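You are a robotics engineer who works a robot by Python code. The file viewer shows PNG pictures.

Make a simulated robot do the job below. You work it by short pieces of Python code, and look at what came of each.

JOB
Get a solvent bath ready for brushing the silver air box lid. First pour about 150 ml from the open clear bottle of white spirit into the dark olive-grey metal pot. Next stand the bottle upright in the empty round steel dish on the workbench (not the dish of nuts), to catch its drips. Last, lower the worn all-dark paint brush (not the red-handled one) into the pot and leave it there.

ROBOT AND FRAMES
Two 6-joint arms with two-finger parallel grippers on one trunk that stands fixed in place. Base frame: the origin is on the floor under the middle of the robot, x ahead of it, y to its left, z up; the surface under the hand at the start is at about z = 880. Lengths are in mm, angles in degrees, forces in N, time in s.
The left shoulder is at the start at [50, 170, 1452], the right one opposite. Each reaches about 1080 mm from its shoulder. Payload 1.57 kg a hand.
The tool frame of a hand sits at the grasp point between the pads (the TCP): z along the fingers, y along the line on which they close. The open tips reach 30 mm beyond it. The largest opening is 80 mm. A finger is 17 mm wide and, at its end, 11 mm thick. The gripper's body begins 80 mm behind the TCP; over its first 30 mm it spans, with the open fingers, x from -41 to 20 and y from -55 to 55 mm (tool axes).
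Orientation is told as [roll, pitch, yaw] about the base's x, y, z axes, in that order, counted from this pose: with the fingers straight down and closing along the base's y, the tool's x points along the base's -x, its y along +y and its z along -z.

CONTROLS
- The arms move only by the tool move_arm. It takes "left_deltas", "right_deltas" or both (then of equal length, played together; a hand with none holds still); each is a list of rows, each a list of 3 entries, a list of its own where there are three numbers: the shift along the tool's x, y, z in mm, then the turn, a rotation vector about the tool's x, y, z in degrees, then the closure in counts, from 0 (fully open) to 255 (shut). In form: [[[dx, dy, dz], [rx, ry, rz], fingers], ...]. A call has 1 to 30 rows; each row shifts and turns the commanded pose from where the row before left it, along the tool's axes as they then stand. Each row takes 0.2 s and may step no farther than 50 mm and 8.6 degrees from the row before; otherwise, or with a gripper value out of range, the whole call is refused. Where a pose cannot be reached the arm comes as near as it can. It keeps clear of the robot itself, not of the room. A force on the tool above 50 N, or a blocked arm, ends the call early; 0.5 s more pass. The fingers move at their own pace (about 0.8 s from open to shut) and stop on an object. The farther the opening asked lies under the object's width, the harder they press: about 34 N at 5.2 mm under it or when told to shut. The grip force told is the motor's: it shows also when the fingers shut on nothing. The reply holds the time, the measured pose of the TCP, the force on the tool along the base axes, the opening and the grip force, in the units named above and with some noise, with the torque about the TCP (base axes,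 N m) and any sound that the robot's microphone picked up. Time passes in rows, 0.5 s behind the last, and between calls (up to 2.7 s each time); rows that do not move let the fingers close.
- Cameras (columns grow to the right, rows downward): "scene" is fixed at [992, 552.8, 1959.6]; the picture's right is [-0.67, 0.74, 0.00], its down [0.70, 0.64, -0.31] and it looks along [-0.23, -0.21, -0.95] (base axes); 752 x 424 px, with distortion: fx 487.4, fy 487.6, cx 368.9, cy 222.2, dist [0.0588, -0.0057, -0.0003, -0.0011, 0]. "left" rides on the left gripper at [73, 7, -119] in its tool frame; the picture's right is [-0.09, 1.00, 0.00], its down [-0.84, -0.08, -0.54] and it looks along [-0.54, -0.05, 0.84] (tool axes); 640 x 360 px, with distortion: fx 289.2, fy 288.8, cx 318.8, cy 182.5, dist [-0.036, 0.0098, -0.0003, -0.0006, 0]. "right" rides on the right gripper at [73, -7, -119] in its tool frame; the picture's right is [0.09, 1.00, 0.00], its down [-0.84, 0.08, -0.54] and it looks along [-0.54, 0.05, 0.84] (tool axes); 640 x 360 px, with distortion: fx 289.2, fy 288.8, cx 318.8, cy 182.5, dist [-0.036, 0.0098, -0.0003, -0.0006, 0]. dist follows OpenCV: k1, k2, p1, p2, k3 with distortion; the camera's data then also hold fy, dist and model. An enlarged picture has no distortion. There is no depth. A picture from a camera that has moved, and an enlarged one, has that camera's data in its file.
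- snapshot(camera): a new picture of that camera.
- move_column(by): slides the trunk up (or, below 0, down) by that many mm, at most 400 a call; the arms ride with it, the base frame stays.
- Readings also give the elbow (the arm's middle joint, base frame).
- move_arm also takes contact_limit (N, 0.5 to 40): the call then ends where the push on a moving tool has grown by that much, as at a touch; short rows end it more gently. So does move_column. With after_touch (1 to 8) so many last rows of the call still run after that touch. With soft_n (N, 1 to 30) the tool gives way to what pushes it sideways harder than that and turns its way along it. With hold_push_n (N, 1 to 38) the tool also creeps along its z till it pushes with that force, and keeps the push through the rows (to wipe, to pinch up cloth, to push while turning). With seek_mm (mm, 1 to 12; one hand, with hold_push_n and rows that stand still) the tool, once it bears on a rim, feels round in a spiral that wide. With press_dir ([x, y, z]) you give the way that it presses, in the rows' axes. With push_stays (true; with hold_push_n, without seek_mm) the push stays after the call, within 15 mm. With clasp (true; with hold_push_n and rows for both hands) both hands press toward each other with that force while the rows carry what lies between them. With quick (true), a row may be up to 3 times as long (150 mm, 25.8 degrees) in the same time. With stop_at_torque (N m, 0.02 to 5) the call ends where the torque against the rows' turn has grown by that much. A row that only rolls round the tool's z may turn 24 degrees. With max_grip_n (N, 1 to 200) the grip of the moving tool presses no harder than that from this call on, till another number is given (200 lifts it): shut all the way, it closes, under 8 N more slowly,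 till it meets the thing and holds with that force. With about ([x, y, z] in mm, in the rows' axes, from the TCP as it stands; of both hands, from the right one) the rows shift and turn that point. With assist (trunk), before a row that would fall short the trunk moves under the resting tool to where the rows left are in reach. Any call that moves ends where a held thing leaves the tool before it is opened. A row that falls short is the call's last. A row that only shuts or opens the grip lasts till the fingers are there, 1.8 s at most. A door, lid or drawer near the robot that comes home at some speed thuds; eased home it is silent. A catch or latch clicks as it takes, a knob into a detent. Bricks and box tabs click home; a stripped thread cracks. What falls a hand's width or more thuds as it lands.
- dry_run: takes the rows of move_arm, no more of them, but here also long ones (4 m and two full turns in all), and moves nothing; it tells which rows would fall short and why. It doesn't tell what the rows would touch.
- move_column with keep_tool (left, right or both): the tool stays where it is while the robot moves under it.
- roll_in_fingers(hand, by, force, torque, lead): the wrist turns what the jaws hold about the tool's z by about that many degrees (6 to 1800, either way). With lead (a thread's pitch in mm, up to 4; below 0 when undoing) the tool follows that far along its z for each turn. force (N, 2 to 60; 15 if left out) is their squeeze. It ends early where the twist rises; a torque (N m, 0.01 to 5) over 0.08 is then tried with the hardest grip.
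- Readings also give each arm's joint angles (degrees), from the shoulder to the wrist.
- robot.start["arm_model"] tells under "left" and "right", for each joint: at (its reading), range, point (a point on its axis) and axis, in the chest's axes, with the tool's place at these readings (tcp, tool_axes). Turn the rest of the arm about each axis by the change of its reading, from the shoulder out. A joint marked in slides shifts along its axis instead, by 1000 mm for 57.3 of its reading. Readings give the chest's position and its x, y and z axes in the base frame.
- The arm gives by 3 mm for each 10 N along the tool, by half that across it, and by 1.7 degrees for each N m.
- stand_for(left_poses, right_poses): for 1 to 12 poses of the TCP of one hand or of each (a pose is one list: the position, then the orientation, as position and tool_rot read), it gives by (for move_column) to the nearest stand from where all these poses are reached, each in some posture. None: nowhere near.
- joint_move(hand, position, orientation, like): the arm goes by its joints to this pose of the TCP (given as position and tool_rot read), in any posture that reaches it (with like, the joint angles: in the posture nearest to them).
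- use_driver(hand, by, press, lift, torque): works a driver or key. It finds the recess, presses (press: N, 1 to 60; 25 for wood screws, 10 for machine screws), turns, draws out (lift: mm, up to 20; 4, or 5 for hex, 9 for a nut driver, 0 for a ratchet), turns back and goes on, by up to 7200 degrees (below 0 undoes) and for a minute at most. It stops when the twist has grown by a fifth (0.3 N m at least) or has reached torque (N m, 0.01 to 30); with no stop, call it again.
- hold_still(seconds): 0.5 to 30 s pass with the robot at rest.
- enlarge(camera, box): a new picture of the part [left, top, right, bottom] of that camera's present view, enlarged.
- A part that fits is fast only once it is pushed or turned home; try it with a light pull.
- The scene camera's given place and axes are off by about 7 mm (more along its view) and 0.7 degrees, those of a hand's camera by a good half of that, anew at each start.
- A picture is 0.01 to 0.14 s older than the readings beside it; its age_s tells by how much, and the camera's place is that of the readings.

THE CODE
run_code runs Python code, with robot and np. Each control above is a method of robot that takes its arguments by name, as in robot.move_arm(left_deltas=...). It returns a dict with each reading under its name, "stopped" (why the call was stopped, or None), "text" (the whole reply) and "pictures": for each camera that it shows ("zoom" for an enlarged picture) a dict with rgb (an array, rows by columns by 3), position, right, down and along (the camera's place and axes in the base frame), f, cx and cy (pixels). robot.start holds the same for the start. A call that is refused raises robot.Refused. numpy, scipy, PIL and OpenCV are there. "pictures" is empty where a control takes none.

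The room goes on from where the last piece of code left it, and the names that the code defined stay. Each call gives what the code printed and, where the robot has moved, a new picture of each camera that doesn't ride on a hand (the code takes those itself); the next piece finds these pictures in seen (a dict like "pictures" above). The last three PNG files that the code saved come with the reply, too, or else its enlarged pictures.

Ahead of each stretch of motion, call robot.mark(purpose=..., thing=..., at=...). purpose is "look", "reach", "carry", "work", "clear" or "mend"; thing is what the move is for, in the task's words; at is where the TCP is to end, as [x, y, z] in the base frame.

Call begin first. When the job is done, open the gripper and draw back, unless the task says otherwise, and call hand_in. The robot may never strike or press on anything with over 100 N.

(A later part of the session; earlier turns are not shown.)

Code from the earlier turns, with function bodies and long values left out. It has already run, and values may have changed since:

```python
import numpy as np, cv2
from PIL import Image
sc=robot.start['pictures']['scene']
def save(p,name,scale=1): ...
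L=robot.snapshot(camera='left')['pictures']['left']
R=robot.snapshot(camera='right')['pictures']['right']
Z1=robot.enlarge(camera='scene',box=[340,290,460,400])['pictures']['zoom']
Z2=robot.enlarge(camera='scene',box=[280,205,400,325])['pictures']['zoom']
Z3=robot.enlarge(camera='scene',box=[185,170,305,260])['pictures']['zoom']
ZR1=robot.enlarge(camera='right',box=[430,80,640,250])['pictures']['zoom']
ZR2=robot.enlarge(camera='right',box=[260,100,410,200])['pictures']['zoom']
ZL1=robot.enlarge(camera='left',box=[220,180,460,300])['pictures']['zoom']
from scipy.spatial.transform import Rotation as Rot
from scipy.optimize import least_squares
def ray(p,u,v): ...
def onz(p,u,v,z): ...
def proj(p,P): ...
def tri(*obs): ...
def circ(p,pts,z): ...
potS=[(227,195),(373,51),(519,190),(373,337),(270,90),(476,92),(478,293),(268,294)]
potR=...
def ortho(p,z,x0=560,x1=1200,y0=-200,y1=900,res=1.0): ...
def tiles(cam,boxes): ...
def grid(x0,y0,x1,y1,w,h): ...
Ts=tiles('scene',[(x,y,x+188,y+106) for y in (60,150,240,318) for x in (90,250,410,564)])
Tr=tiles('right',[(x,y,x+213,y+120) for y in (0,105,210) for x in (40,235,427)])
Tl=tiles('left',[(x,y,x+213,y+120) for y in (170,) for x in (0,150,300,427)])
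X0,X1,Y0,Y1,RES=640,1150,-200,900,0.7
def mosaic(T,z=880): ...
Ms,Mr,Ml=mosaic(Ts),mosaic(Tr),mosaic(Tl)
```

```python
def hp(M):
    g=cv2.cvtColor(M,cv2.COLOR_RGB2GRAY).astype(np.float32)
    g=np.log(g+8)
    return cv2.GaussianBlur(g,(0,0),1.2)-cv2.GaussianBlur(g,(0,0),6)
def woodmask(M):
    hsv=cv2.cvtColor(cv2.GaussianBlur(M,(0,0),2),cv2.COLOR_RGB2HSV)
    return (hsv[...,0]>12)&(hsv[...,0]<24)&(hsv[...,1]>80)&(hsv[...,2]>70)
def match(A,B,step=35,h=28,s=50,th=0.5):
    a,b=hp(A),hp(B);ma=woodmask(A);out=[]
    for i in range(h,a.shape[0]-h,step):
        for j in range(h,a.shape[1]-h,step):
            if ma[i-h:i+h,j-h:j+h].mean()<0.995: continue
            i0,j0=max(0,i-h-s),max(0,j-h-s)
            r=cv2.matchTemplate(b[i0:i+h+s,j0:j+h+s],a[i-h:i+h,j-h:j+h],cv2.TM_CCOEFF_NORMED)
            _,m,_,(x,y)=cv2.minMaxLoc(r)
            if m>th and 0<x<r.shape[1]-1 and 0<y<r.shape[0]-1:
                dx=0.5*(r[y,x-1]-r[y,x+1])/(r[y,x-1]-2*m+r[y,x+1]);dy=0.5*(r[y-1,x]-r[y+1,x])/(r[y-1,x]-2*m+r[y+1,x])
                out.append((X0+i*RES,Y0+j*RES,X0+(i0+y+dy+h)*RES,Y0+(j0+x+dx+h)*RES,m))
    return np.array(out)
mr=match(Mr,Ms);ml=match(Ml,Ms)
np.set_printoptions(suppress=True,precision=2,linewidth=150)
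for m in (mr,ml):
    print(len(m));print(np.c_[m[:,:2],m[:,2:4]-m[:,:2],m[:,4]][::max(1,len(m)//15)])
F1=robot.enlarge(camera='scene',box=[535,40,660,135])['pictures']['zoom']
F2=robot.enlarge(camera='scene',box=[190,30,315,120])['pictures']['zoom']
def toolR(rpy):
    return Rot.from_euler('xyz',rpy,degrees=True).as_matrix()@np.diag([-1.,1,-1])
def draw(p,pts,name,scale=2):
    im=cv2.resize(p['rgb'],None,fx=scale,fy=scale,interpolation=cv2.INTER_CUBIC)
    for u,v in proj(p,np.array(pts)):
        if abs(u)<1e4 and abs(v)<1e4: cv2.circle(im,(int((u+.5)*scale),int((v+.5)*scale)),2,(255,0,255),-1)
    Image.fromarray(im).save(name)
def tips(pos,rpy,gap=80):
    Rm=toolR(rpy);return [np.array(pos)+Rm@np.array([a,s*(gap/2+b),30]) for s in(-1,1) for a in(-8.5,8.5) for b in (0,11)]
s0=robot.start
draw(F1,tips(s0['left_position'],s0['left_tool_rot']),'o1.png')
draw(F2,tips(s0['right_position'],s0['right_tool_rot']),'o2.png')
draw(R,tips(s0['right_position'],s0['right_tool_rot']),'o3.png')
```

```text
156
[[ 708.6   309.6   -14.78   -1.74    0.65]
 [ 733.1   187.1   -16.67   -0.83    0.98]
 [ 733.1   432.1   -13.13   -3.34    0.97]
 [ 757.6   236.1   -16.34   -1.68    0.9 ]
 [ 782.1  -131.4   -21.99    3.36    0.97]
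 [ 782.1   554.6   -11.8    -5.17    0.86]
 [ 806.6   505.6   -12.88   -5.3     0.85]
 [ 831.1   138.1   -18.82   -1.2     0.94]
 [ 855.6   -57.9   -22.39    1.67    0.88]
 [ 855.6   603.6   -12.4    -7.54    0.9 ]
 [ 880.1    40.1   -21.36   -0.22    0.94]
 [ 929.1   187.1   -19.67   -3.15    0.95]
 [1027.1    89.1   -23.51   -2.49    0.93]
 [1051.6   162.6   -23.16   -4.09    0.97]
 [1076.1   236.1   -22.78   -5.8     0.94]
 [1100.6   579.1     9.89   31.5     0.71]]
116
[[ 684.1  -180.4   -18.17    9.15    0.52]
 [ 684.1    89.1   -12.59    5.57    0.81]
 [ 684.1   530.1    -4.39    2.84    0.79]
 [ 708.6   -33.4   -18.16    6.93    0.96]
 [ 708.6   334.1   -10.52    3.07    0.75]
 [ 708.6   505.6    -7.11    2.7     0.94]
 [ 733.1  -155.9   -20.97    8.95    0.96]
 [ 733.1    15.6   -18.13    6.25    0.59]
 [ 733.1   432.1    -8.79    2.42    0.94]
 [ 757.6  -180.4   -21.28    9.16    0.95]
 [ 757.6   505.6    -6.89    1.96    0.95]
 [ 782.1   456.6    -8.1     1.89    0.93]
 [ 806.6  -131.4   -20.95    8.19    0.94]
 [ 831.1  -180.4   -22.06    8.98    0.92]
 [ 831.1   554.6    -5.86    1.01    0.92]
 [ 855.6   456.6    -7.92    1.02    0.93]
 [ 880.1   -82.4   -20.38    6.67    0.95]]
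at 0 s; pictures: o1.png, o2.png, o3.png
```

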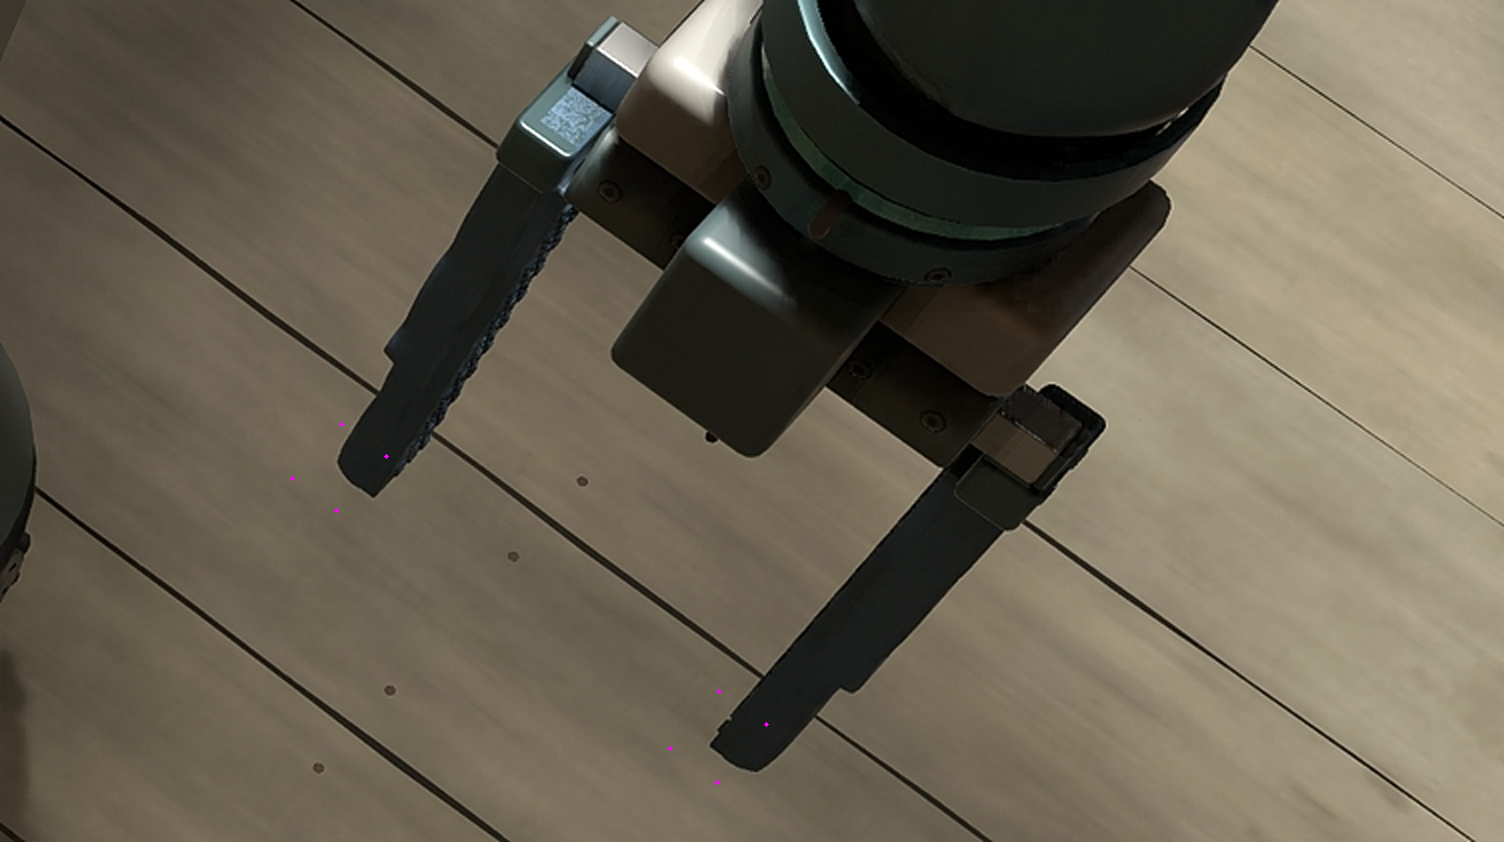

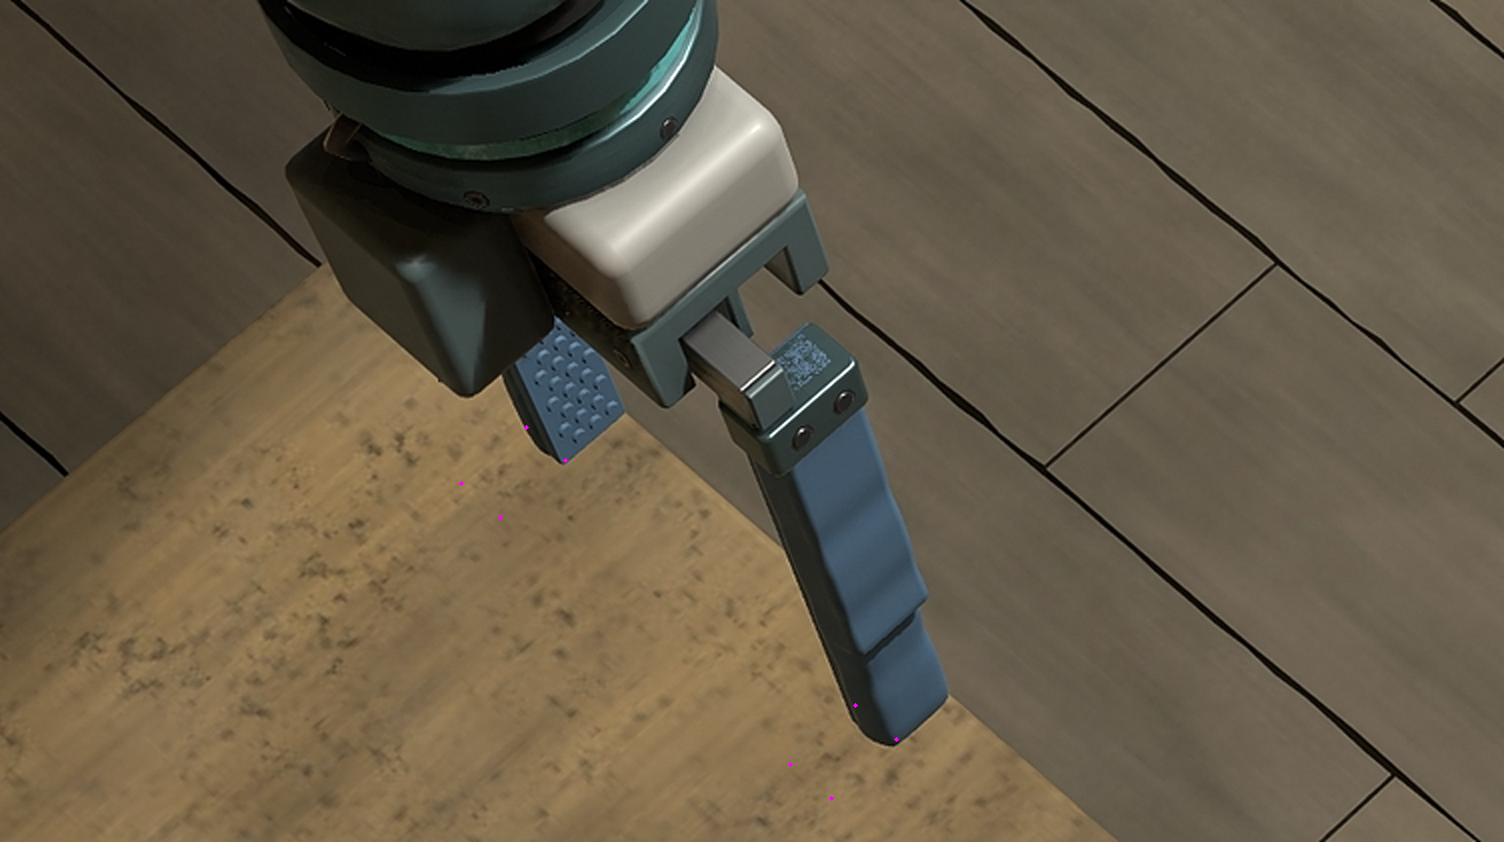

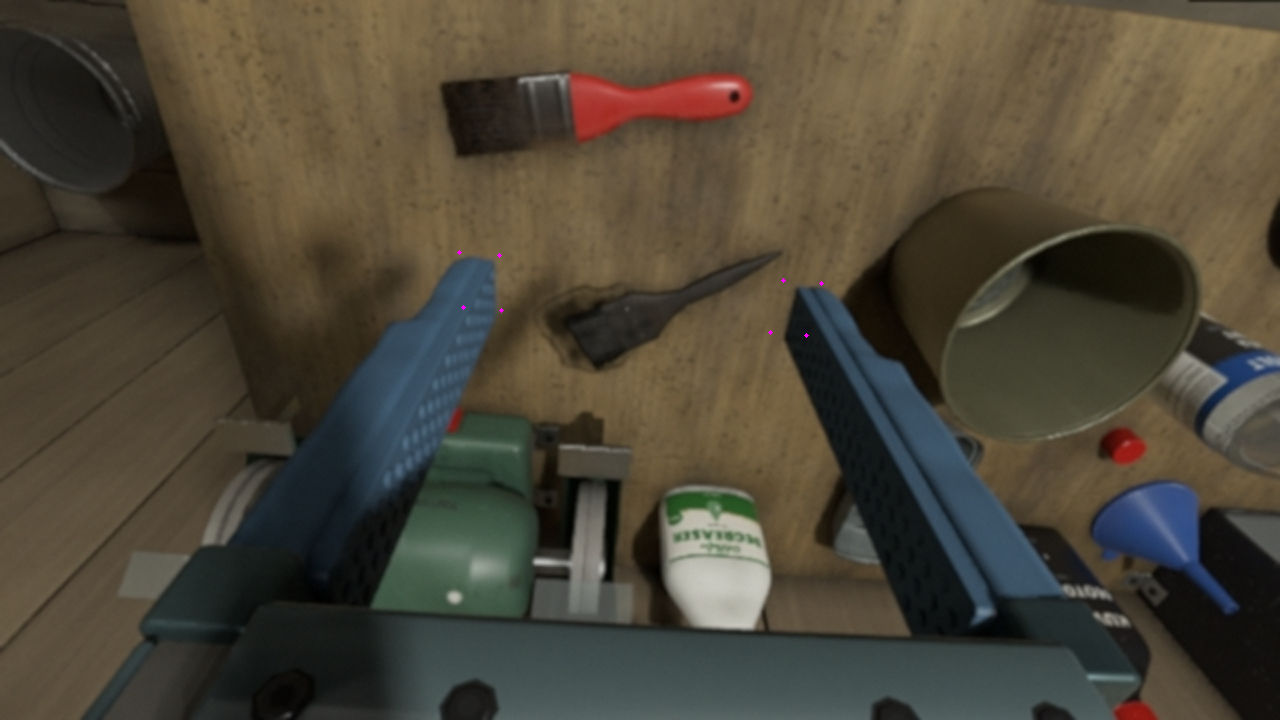

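```python
def corr(p,c):
    # c: translation (right,down,along) mm + rotvec deg in camera axes
    q=dict(p);B=np.array([p['right'],p['down'],p['along']],float).T
    U,_,Vt=np.linalg.svd(B);B=U@Vt
    q['position']=np.array(p['position'],float)+B@c[:3]
    B2=B@Rot.from_rotvec(c[3:],degrees=True).as_matrix()
    q['right'],q['down'],q['along']=B2.T
    return q
def pin(p):
    q={k:v for k,v in p.items() if k not in('dist','fy')};return q
def onzs(p,uv,z):
    d=np.array(p['along'])+np.outer((uv[:,0]-p['cx'])/p['f'],p['right'])+np.outer((uv[:,1]-p['cy'])/p['f'],p['down'])
    return p['position']+d*((z-p['position'][2])/d[:,2])[:,None]
def inl(m):
    A=np.c_[m[:,:2],np.ones(len(m))];d=m[:,2:4]-m[:,:2];k=m[:,4]>0.85
    for _ in range(5):
        s=np.linalg.lstsq(A[k],d[k],rcond=None)[0];e=np.linalg.norm(A@s-d,axis=1);k=(e<max(1.5,2*np.median(e[k])))&(m[:,4]>0.8)
    return m[k]
mr2,ml2=inl(mr),inl(ml);print(len(mr2),len(ml2))
ps,pr,pl=pin(sc),pin(R),pin(L)
def uvs(p,xy): return proj(p,np.c_[xy,np.full(len(xy),880)])
ur,urs=uvs(pr,mr2[:,:2]),uvs(ps,mr2[:,2:4]);ul,uls=uvs(pl,ml2[:,:2]),uvs(ps,ml2[:,2:4])
def tp(h,v): return np.array(s0[h+'_position'])+toolR(s0[h+'_tool_rot'])@np.array(v,float)
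fo=[(F2,0,tp('right',[-8.5,-40,30]),(563/2-.5,463/2-.5)),(F2,0,tp('right',[8.5,-40,30]),(625/2-.5,412/2-.5)),
    (F1,0,tp('left',[-8.5,-40,30]),(374/2-.5,497/2-.5)),(F1,0,tp('left',[-8.5,40,30]),(711/2-.5,745/2-.5)),
    (R,1,tp('right',[8.5,-40,30]),(495/2-.5,262/2-.5)),(R,1,tp('right',[8.5,40,30]),(797/2-.5,288/2-.5)),(R,1,tp('right',[-8.5,40,30]),(785/2-.5,340/2-.5)),
    (L,2,tp('left',[8.5,-40,30]),(498/2-.5,277/2-.5)),(L,2,tp('left',[8.5,40,30]),(787/2-.5,250/2-.5))]
def res(x,show=False):
    cs=[x[:6],x[6:12],x[12:18]];z=x[18]
    a,b,c=corr(ps,cs[0]),corr(pr,cs[1]),corr(pl,cs[2])
    r1=(onzs(b,ur,z)-onzs(a,urs,z))[:,:2];r2=(onzs(c,ul,z)-onzs(a,uls,z))[:,:2]
    f=[]
    for p,i,P,uv in fo:
        q=corr(p,cs[i]);dep=(P-q['position'])@q['along'];f.append((proj(q,P)[0]-uv)*dep/q['f'])
    f=np.array(f)
    if show: print(r1.std(0),r2.std(0),f)
    pri=np.r_[cs[0]/[5,5,8,.5,.5,.5],cs[1]/[3,3,4,.3,.3,.3],cs[2]/[3,3,4,.3,.3,.3],(z-880)/5]
    return np.r_[r1.ravel()/1.0,r2.ravel()/1.0,f.ravel()/1.2,pri]
sol=least_squares(res,np.r_[np.zeros(18),880]);x=sol.x;res(x,True);print(x)
print(np.sqrt(np.diag(np.linalg.inv(sol.jac.T@sol.jac))))
CS,CR,CL,ZT=x[:6],x[6:12],x[12:18],x[18]
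```

```text
143 84
[0.16 0.09] [0.12 0.1 ] [[-0.16  1.1 ]
 [ 0.44  0.18]
 [ 1.17  0.08]
 [-0.39 -1.12]
 [ 0.72  0.03]
 [-0.6  -0.11]
 [-1.21  0.41]
 [ 0.23 -0.31]
 [-0.68  0.21]]
[  0.66  -0.96  -7.15  -0.56  -0.47  -0.78  -2.26  -2.04   7.27   0.37   0.31   0.05  -1.21   0.62   0.31   0.05   0.49   0.13 877.31]
[2.38 1.47 1.33 0.08 0.12 0.08 0.6  0.68 0.78 0.06 0.07 0.08 0.74 0.81 1.01 0.08 0.07 0.08 1.11]
at 0 s; pictures: none, as the robot has not moved
```

```python
cS=lambda p:corr(p,CS);cR=lambda p:corr(p,CR);cL=lambda p:corr(p,CL)
print('tip',tri((cS(Z3),590,267),(cR(ZR2),1040/2,186/2)))
print('rivet1',tri((cS(Z3),322,187),(cR(ZR2),485/2,391/2)))
print('rivet2',tri((cS(Z3),314,215),(cR(ZR2),513/2,439/2)))
print('rivet3',tri((cS(Z3),305.5,244),(cR(ZR2),540/2,486/2)))
print('neck',tri((cS(Z3),410,238),(cR(ZR2),686/2,350/2)))
print('bristle',onz(cS(Z3),220,143,886),onz(cS(Z3),188,262,886))
print('handle',[onz(cS(Z3),u,v,886) for u,v in [(412,220),(408,257),(470,227),(463,267),(530,243),(527,272)]])
for z in range(1025,1060,5):
    print(z,circ(cS(Z2),potS,z),circ(cR(ZR1),potR,z))
print('pot base R',circ(cR(ZR1),[(u/2,v/2) for u,v in [(430,240),(447,175),(500,112),(570,73),(640,63)]],ZT))
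print('pot base L',circ(cL(ZL1),[(u/2,v/2) for u,v in [(170,420),(210,398),(270,391),(340,401),(400,436),(428,480)]],ZT))
print('pot inner bottom',circ(cS(Z2),[(308,240),(384,164),(461,240),(384,316)],ZT+3))
print('bottle base L',circ(cL(ZL1),[(u/2,v/2) for u,v in [(599,535),(615,503),(650,484),(685,480),(725,488),(755,510),(766,536)]],ZT))
for z in (1000,1050,1075,1100,1125,1150):
    print(z,'bottle body',circ(cS(Z1),[(261,180),(340,101),(419,180),(284,124),(396,124)],z),'ring',circ(cS(Z1),[(307,170),(346,131),(385,170),(346,210)],z))
D1=robot.enlarge(camera='scene',box=[425,285,545,385])['pictures']['zoom'];save(D1,'o1.png',2)
B1=robot.enlarge(camera='scene',box=[355,305,425,375])['pictures']['zoom'];save(B1,'o2.png',2)
B2=robot.enlarge(camera='right',box=[560,150,640,250])['pictures']['zoom'];save(B2,'o3.png',2)
```

```text
tip (array([875.4, 193.5, 883.4]), [0.3, 0.3])
rivet1 (array([937.9,  67.8, 889.7]), [0.1, 0.1])
rivet2 (array([950.6,  75.8, 889.8]), [0.1, 0.1])
rivet3 (array([963.6,  83.9, 889.3]), [0.0, 0.0])
neck (array([925.8, 116.5, 882.2]), [0.2, 0.2])
bristle [956.94  11.08 886.  ] [1009.5    46.72  886.  ]
handle [array([918.84, 111.98, 886.  ]), array([933.37, 124.71, 886.  ]), array([901.66, 135.83, 886.  ]), array([918.34, 148.47, 886.  ]), array([887.09, 163.75, 886.  ]), array([898.53, 173.55, 886.  ])]
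1025 (array([872.5, 357.2]), np.float64(82.6), np.float64(0.72)) (array([868.7, 350.4]), np.float64(81.4), np.float64(0.35))
1030 (array([873.1, 358.2]), np.float64(82.1), np.float64(0.71)) (array([866.2, 345.8]), np.float64(80.1), np.float64(0.34))
1035 (array([873.8, 359.3]), np.float64(81.7), np.float64(0.71)) (array([863.7, 341.1]), np.float64(78.8), np.float64(0.34))
1040 (array([874.4, 360.3]), np.float64(81.2), np.float64(0.71)) (array([861.2, 336.4]), np.float64(77.5), np.float64(0.33))
1045 (array([875. , 361.4]), np.float64(80.8), np.float64(0.7)) (array([858.7, 331.7]), np.float64(76.3), np.float64(0.33))
1050 (array([875.7, 362.4]), np.float64(80.4), np.float64(0.7)) (array([856.2, 327.1]), np.float64(75.0), np.float64(0.32))
1055 (array([876.3, 363.5]), np.float64(79.9), np.float64(0.69)) (array([853.6, 322.4]), np.float64(73.7), np.float64(0.32))
pot base R (array([867.9, 353.2]), np.float64(61.1), np.float64(0.15))
pot base L (array([874.9, 356. ]), np.float64(67.0), np.float64(0.39))
pot inner bottom (array([872.1, 355.1]), np.float64(49.5), np.float64(0.22))
bottle base L (array([921.2, 534.8]), np.float64(38.8), np.float64(0.71))
1000 bottle body (array([911.7, 531.9]), np.float64(39.6), np.float64(0.19)) ring (array([906. , 530.6]), np.float64(19.5), np.float64(0.09))
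1050 bottle body (array([915.8, 533. ]), np.float64(37.6), np.float64(0.18)) ring (array([910.4, 531.8]), np.float64(18.5), np.float64(0.09))
1075 bottle body (array([917.9, 533.6]), np.float64(36.5), np.float64(0.17)) ring (array([912.7, 532.4]), np.float64(18.0), np.float64(0.08))
1100 bottle body (array([920. , 534.2]), np.float64(35.5), np.float64(0.17)) ring (array([914.9, 533. ]), np.float64(17.5), np.float64(0.08))
1125 bottle body (array([922.1, 534.7]), np.float64(34.5), np.float64(0.16)) ring (array([917.1, 533.6]), np.float64(17.0), np.float64(0.08))
1150 bottle body (array([924.2, 535.3]), np.float64(33.5), np.float64(0.16)) ring (array([919.4, 534.2]), np.float64(16.5), np.float64(0.08))
at 0 s; pictures: o1.png, o2.png, o3.png
```

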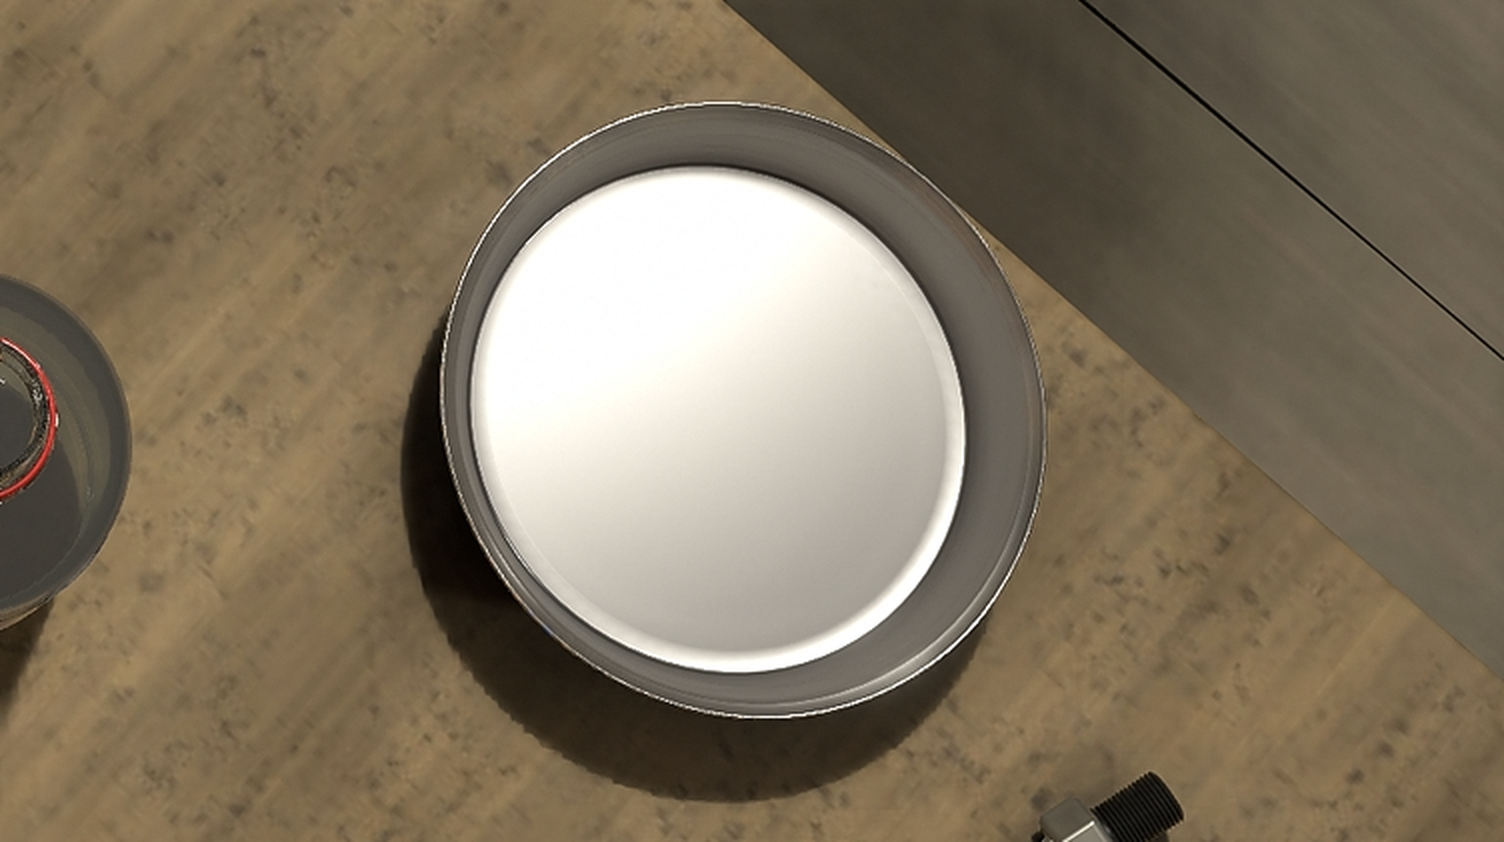

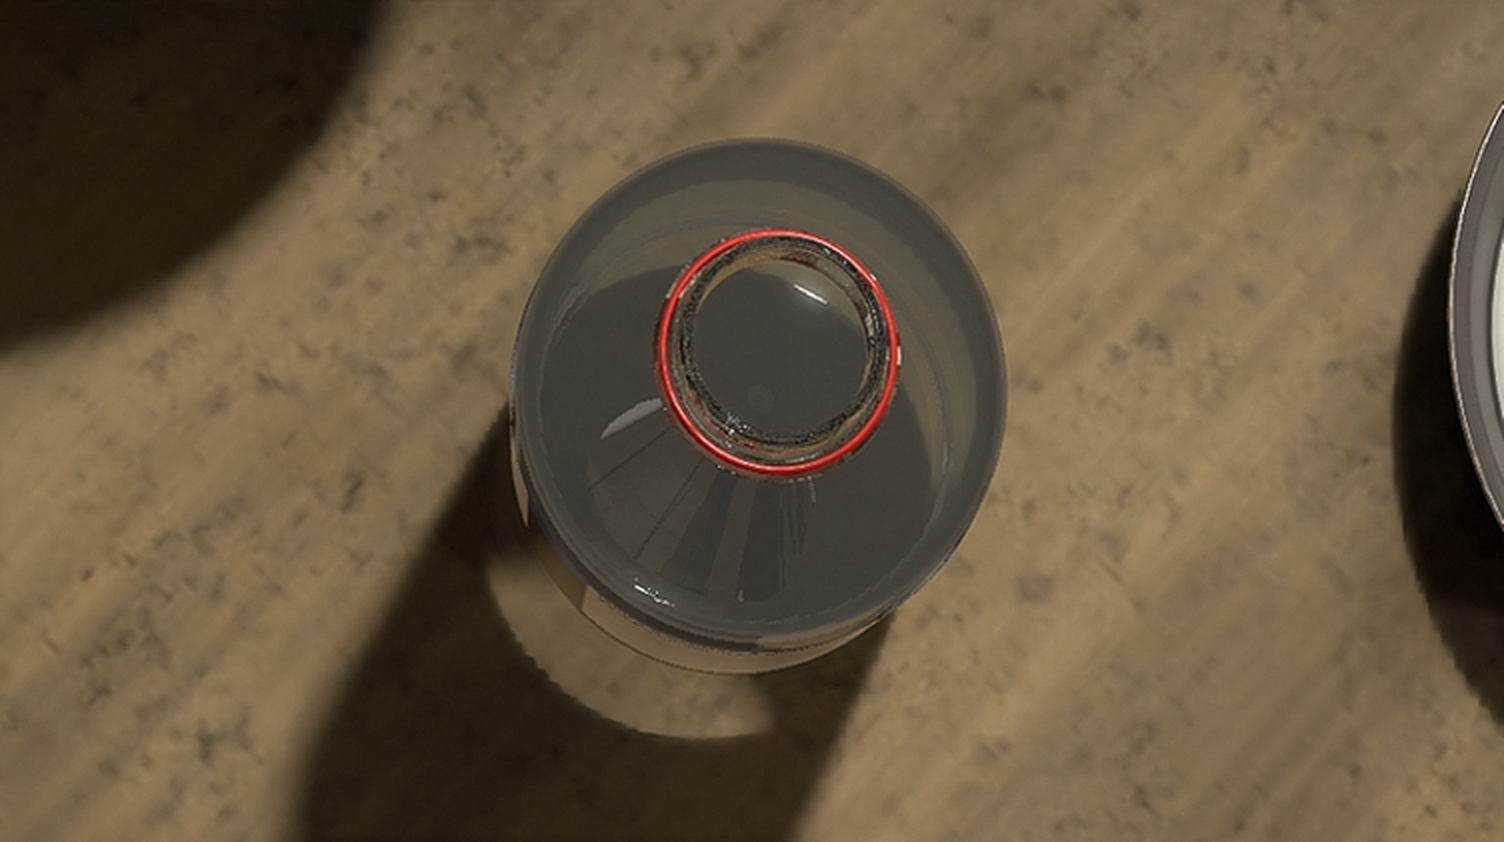

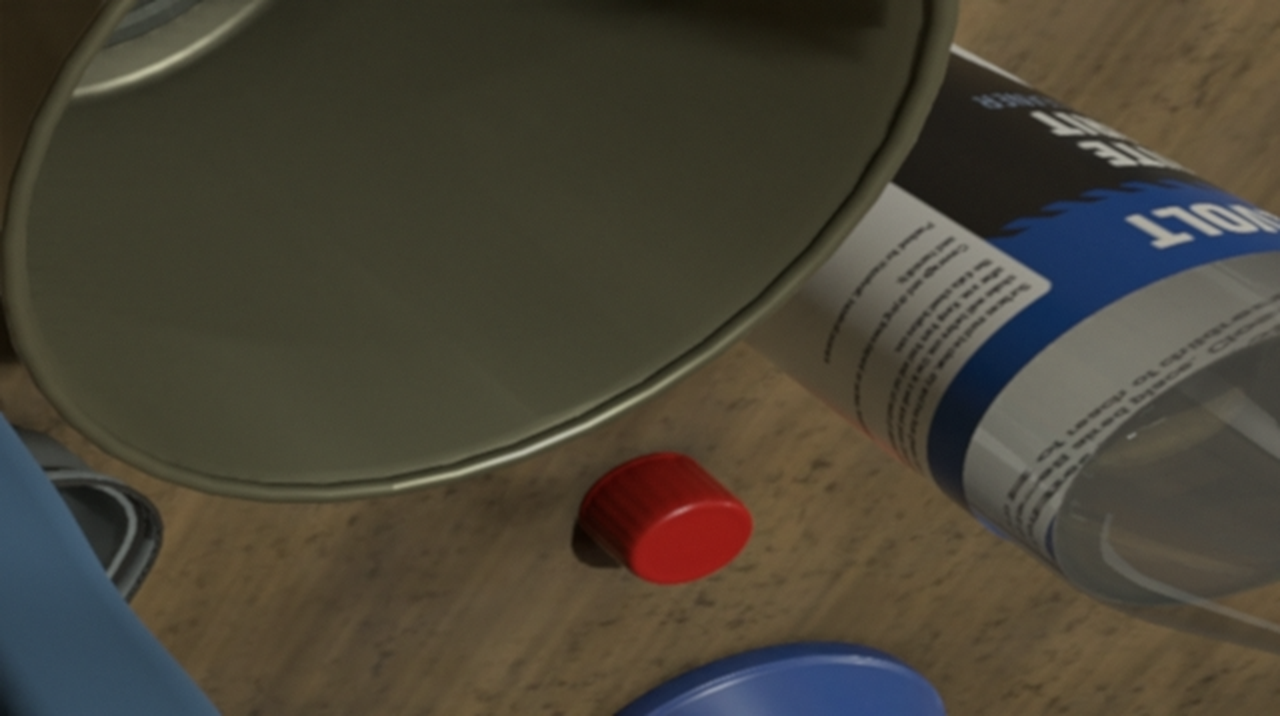

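```python
dS=[(u/2,v/2) for u,v in [(440,385),(720,101),(1047,430),(765,718),(520,190),(950,195),(965,635),(540,625)]]
dL=[(u/2,v/2) for u,v in [(824,345),(850,410),(910,453),(990,468),(1080,452),(1150,412),(880,243),(950,200),(1030,181)]]
for z in (900,905,910,915,920): print(z,circ(cS(D1),dS,z),circ(cL(ZL1),dL,z))
print('dish floor',circ(cS(D1),[(u/2,v/2) for u,v in [(472,400),(700,166),(966,435),(735,673)]],ZT+3))
print('bottle base S',circ(cS(B1),[(u/2,v/2) for u,v in [(548,570),(590,620),(660,660),(740,674),(820,658),(860,638)]],ZT+5))
for z in (1020,1040,1060,1080): print(z,circ(cS(B1),[(u/2,v/2) for u,v in [(514,360),(560,225),(650,160),(760,137),(880,170),(970,255),(1007,390),(985,500)]],z))
for rows in ([[[0,0,200],[0,0,0],0]],[[[0,0,30],[0,0,0],0]]):
    print(robot.dry_run(left_deltas=rows)['text'])
print(robot.dry_run(left_deltas=[[[0,0,200],[0,0,0],0]],right_deltas=[[[0,0,200],[0,0,0],0]])['text'])
print(robot.dry_run(left_deltas=[[[0,0,0],[0,-60,0],0]])['text'])
```

```text
900 (array([761.4, 668.3]), np.float64(76.4), np.float64(0.37)) (array([784.4, 673.7]), np.float64(77.5), np.float64(0.66))
905 (array([762.5, 667.8]), np.float64(76.0), np.float64(0.37)) (array([779.5, 671.9]), np.float64(76.7), np.float64(0.65))
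910 (array([763.6, 667.2]), np.float64(75.7), np.float64(0.37)) (array([774.6, 670.1]), np.float64(75.8), np.float64(0.65))
915 (array([764.7, 666.7]), np.float64(75.3), np.float64(0.37)) (array([769.7, 668.3]), np.float64(74.9), np.float64(0.64))
920 (array([765.8, 666.1]), np.float64(74.9), np.float64(0.36)) (array([764.8, 666.5]), np.float64(74.1), np.float64(0.63))
dish floor (array([763.9, 667.6]), np.float64(63.5), np.float64(0.22))
bottle base S (array([911.9, 532.1]), np.float64(40.6), np.float64(0.09))
1020 (array([913.8, 532.3]), np.float64(38.9), np.float64(0.37))
1040 (array([915.5, 532.7]), np.float64(38.1), np.float64(0.36))
1060 (array([917.1, 533.2]), np.float64(37.2), np.float64(0.35))
1080 (array([918.8, 533.7]), np.float64(36.4), np.float64(0.34))
left hand would fall short: row 1 (row 1: the arm can't take that pose from this posture; short by 200.0 mm and 0.0 degrees; the last pose is in reach with the trunk moved by -200.0 mm; with assist the robot looks for a place from which the rows are in reach)
left hand would fall short: row 1 (row 1: the arm can't take that pose from this posture; short by 30.0 mm and 0.0 degrees; no clear posture reaches the last pose from here; with assist the robot looks for a place from which the rows are in reach)
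left hand would fall short: row 1 (row 1: the arm can't take that pose from this posture; short by 200.0 mm and 0.0 degrees; the last pose is in reach with the trunk moved by -200.0 mm; with assist the robot looks for a place from which the rows are in reach)
right hand would fall short: row 1 (row 1: the arm can't take that pose from this posture; short by 200.0 mm and 0.0 degrees; the last pose is in reach with the trunk moved by -200.0 mm; with assist the robot looks for a place from which the rows are in reach)
left hand would fall short: row 1 (row 1: the arm can't take that pose from this posture; short by 2.0 mm and 52.0 degrees; no clear posture reaches the last pose from here; with assist the robot looks for a place from which the rows are in reach)
at 0 s; pictures: scene
```

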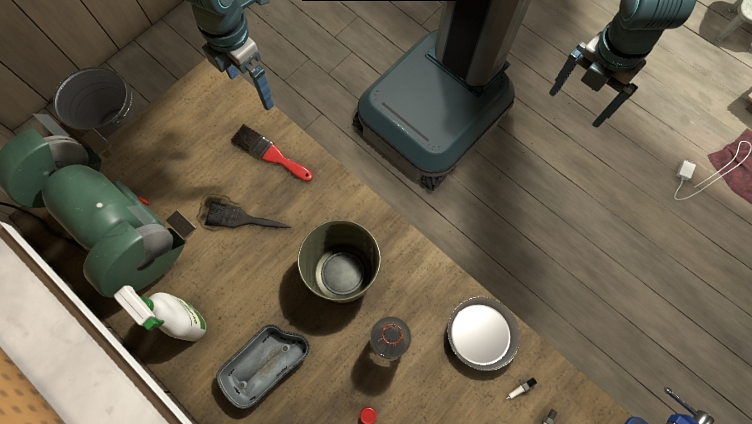

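```python
Rx=lambda a:Rot.from_euler('x',a,degrees=True).as_matrix()
Ry=lambda a:Rot.from_euler('y',a,degrees=True).as_matrix()
Rz=lambda a:Rot.from_euler('z',a,degrees=True).as_matrix()
R0=np.array([[0,0,1.],[0,1,0],[-1,0,0]])
LT=220.
SH={'left':np.array([50.,170.]),'right':np.array([50.,-170.])}
# own joint vector: [yaw, d, a (roll about +u), pitch, b (roll about +tool z)]
def getq(h,r):
    j=r[h+'_joint angles'];d=400+(j[2]+j[3])*1000/57.3
    return np.array([j[0],d,-j[4],j[5],-j[6]]) if h=='left' else np.array([-j[0],d,j[4],j[5],j[6]])
def fk(h,q,zc):
    Rm=Rz(q[0])@Rx(q[2])@Ry(-q[3])@Rx(q[4])@R0
    w=np.r_[SH[h]+q[1]*np.array([np.cos(np.radians(q[0])),np.sin(np.radians(q[0]))]),zc]
    return w+LT*Rm[:,2],Rm
def wrap(a,ref): return ref+(a-ref+180)%360-180
def ik(h,xy,Rm,ref):
    w=np.array(xy[:2])-LT*Rm[:2,2]-SH[h];q1=np.degrees(np.arctan2(w[1],w[0]));d=np.linalg.norm(w)
    a,p,b=Rot.from_matrix(Rz(-q1)@Rm@R0.T).as_euler('XYX',degrees=True)
    return np.array([q1,d,wrap(a,ref[2]),-p,wrap(b,ref[4])])
def rpy(Rm): return Rot.from_matrix(Rm@np.diag([-1.,1,-1])).as_euler('xyz',degrees=True)
def rows_q(h,qs,grip):
    out=[];g=np.broadcast_to(grip,len(qs)-1)
    for k in range(len(qs)-1):
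        p0,A=fk(h,qs[k],0);p1,B=fk(h,qs[k+1],0)
        out.append([[round(float(v),3) for v in A.T@(p1-p0)],[round(float(v),4) for v in Rot.from_matrix(A.T@B).as_rotvec(degrees=True)],int(g[k])])
    return out
def prof(n,r=3):
    v=np.minimum(1,np.minimum((np.arange(n)+.7)/r,(n-np.arange(n)-.3)/r));return np.r_[0,np.cumsum(v)/v.sum()]
def stats(rows): return len(rows),round(max(np.linalg.norm(r[0]) for r in rows),1),round(max(np.linalg.norm(r[1]) for r in rows),2)
def even(h,f,n,r=3):
    s=np.linspace(0,1,301);Q=[f(t) for t in s];P=[fk(h,q,0) for q in Q]
    c=[max(np.linalg.norm(P[i+1][0]-P[i][0])/50,np.degrees(Rot.from_matrix(P[i][1].T@P[i+1][1]).magnitude())/8.6)+1e-6 for i in range(300)]
    c=np.r_[0,np.cumsum(c)];return [f(t) for t in np.interp(prof(n,r)*c[-1],c,s)]
for h in('left','right'):
    q=getq(h,s0);p,Rm=fk(h,q,s0['chest position'][2]);print(h,q,p,rpy(Rm),s0[h+'_position'])
RG=Rx(180)@R0   # level, fingers to +x, camera up
qL0=getq('left',s0);qR0=getq('right',s0)
qL1=ik('left',[815,533.5],RG,[0,0,-90,0,-90]);print(qL1)
RRp=Rz(48)@Ry(12)@R0
qR1=ik('right',np.array([50+410,-170.])+LT*RRp[:2,2],RRp,[0,0,90,0,-90]);print(qR1,fk('right',qR1,982))
QL=even('left',lambda t:qL0+(qL1-qL0)*t,28);QR=even('right',lambda t:qR0+(qR1-qR0)*t,28)
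rl=rows_q('left',QL,0);rr=rows_q('right',QR,0);print(stats(rl),stats(rr))
print(np.array([np.r_[fk('left',a,1451)[0],fk('right',b,1451)[0]] for a,b in zip(QL,QR)])[::3])
print(robot.dry_run(left_deltas=rl,right_deltas=rr)['text'])
```

```text
left [ 42.7  494.24  -0.   -90.    42.7 ] [ 413.22  505.17 1231.4 ] [ 0.  0. -0.] [414.1, 507.3, 1230.1]
right [ 17.6  764.75   0.   -90.    17.6 ] [ 778.95   61.24 1231.4 ] [ 0.  0. -0.] [779.3, 62.7, 1229.0]
[ 33.7 655.1 -90.  -33.7 -90. ]
[  0.   410.    74.04 -49.12 -79.4 ] (array([603.99, -10.08, 936.26]), array([[-0.14, -0.74,  0.65],
       [-0.15,  0.67,  0.73],
       [-0.98,  0.  , -0.21]]))
(28, np.float64(25.4), np.float64(7.62)) (28, np.float64(15.2), np.float64(4.0))
[[ 413.22  505.17 1231.    778.95   61.24 1231.  ]
 [ 457.21  500.43 1233.3   767.03   60.71 1231.84]
 [ 529.71  491.72 1247.38  746.13   60.43 1237.57]
 [ 594.27  484.88 1271.42  725.63   60.04 1248.94]
 [ 650.2   481.78 1302.01  705.62   58.29 1265.92]
 [ 697.53  483.41 1335.89  686.01   53.84 1288.15]
 [ 736.86  490.07 1370.15  666.49   45.41 1314.85]
 [ 769.11  501.5  1402.33  646.47   31.91 1344.86]
 [ 795.41  516.98 1430.43  625.15   12.57 1376.64]
 [ 813.44  532.   1449.42  605.92   -7.93 1402.82]]
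every row is in reach
at 0 s; pictures: scene
```

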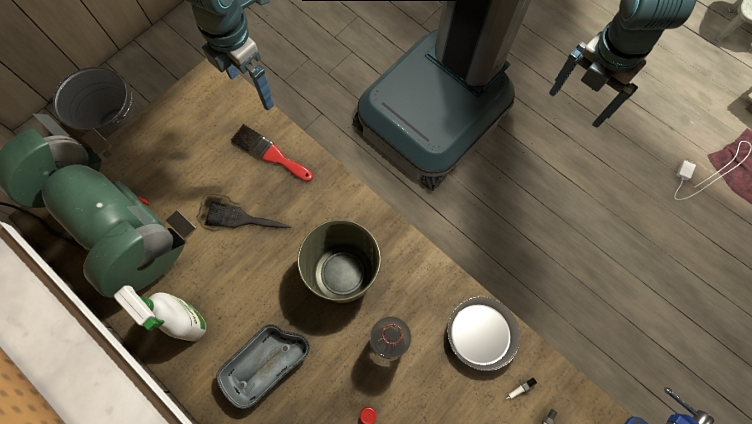

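```python
def show(r,hs=('left',)):
    print('t',r['time'],'stopped',r['stopped'],'chest',r.get('chest position'))
    for h in hs: print(h,r[h+'_position'],r[h+'_tool_rot'],'F',r[h+'_force'],'T',r[h+'_wrist_torque'],'gap',r[h+'_finger_gap'],r[h+'_grasp_force'],r[h+'_joint angles'])
robot.mark(purpose='reach',thing='bottle of white spirit',at=[919,534,983])
r=robot.move_arm(left_deltas=rl,right_deltas=rr);show(r,('left','right'))
r=robot.move_column(by=-330);show(r,('left','right'))
LA=robot.snapshot(camera='left')['pictures']['left'];RA=robot.snapshot(camera='right')['pictures']['right']
save(LA,'L.png',2);save(RA,'R.png',2)
```

```text
t 6.8 stopped None chest [2.4, 1.1, 1451.3]
left [816.1, 533.4, 1451.2] [-116.1, 89.7, 63.9] F [-0.4, -0.8, -0.8] T [0.01, -0.04, -0.04] gap 80.3 0.1 [33.7, 0.0, 7.3, 7.3, 90.3, -33.8, 89.4]
right [603.7, -10.2, 1405.2] [0.2, -78.1, 47.7] F [0.1, -0.5, 0.0] T [0.01, 0.0, 0.0] gap 79.9 0.1 [0.1, 0.0, 0.1, 0.3, 74.3, -49.1, -79.5]
t 11.1 stopped None chest [2.5, 1.0, 1122.6]
left [813.4, 531.6, 1121.0] [96.5, 89.9, -83.5] F [0.2, 0.0, 0.5] T [-0.02, 0.0, -0.02] gap 80.3 0.1 [33.7, 0.0, 7.3, 7.3, 90.1, -33.8, 90.0]
right [603.7, -10.5, 1075.7] [0.2, -77.9, 47.8] F [0.3, -0.7, 0.3] T [0.0, -0.03, 0.0] gap 79.9 0.0 [0.0, 0.0, 0.1, 0.3, 73.8, -49.1, -79.2]
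at 11 s; pictures: scene, L.png, R.png
```

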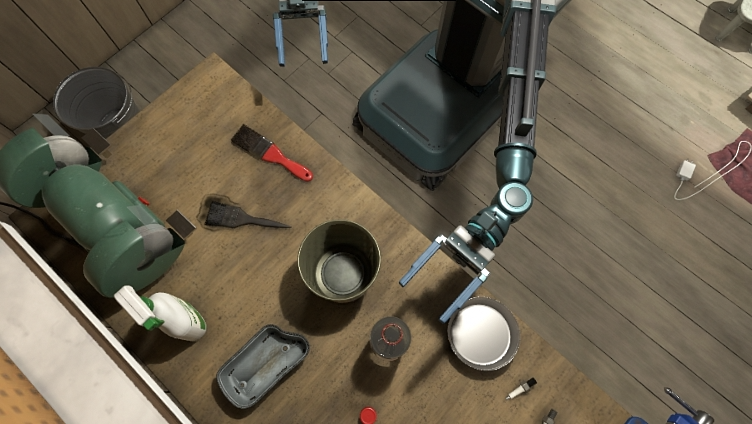

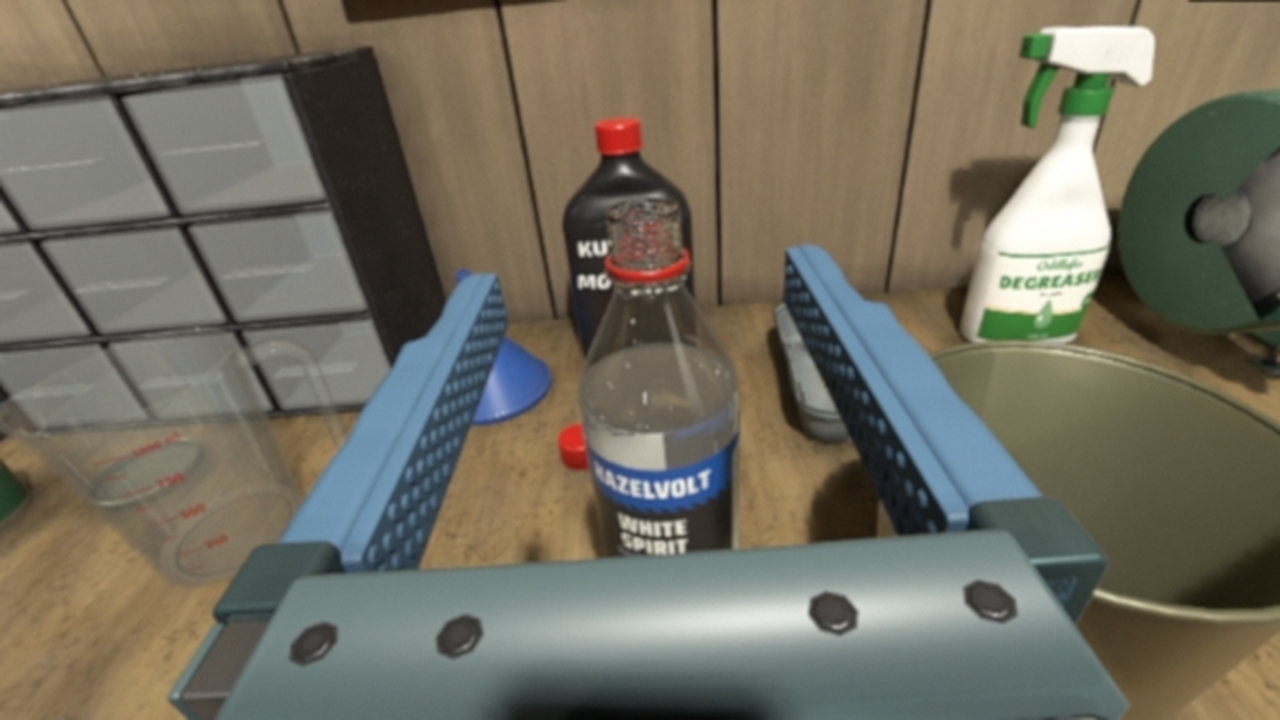

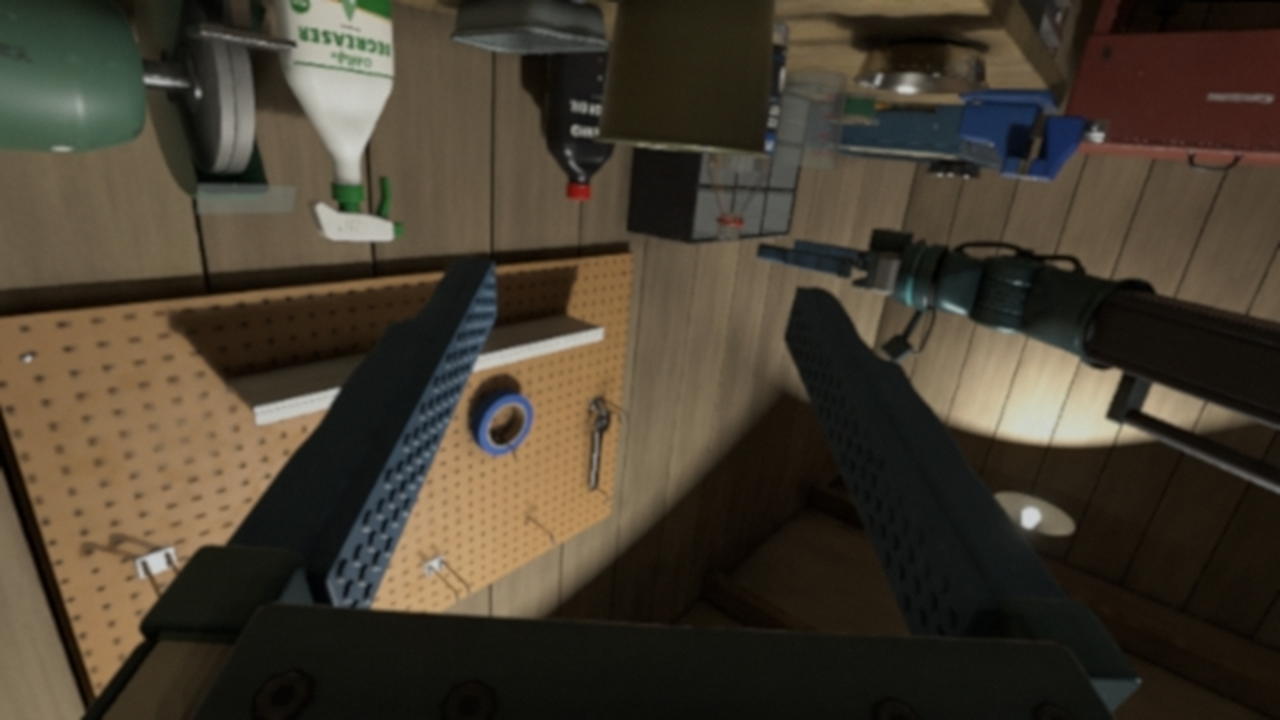

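```python
LB=robot.enlarge(camera='left',box=[270,92,390,285])['pictures']['zoom']
LB2=robot.enlarge(camera='left',box=[280,95,380,175])['pictures']['zoom']
LB3=robot.enlarge(camera='left',box=[280,165,380,245])['pictures']['zoom']
def elev(p,c,z0=870,z1=1160,w=70,res=0.3):
    # rectified view in the vertical plane through c, facing the camera
    d=np.array(c)-p['position'][:2];d/=np.linalg.norm(d);e=np.array([d[1],-d[0]])
    S,Z=np.meshgrid(np.arange(-w,w,res),np.arange(z1,z0,-res))
    uv=proj(p,np.c_[c[0]+S.ravel()*e[0],c[1]+S.ravel()*e[1],Z.ravel()]).astype(np.float32)
    return cv2.remap(p['rgb'],uv[:,0].reshape(S.shape),uv[:,1].reshape(S.shape),cv2.INTER_CUBIC)
save(LB,'o1.png',2);save(LB2,'o2.png',2);save(LB3,'o3.png',2)
print(LB['position'],LB['f'],LB2['f'],LB3['f'])
```

```text
[ 695.4  527.2 1195.9] 532.7 1287.3 1289.9
at 11 s; pictures: o1.png, o2.png, o3.png
```

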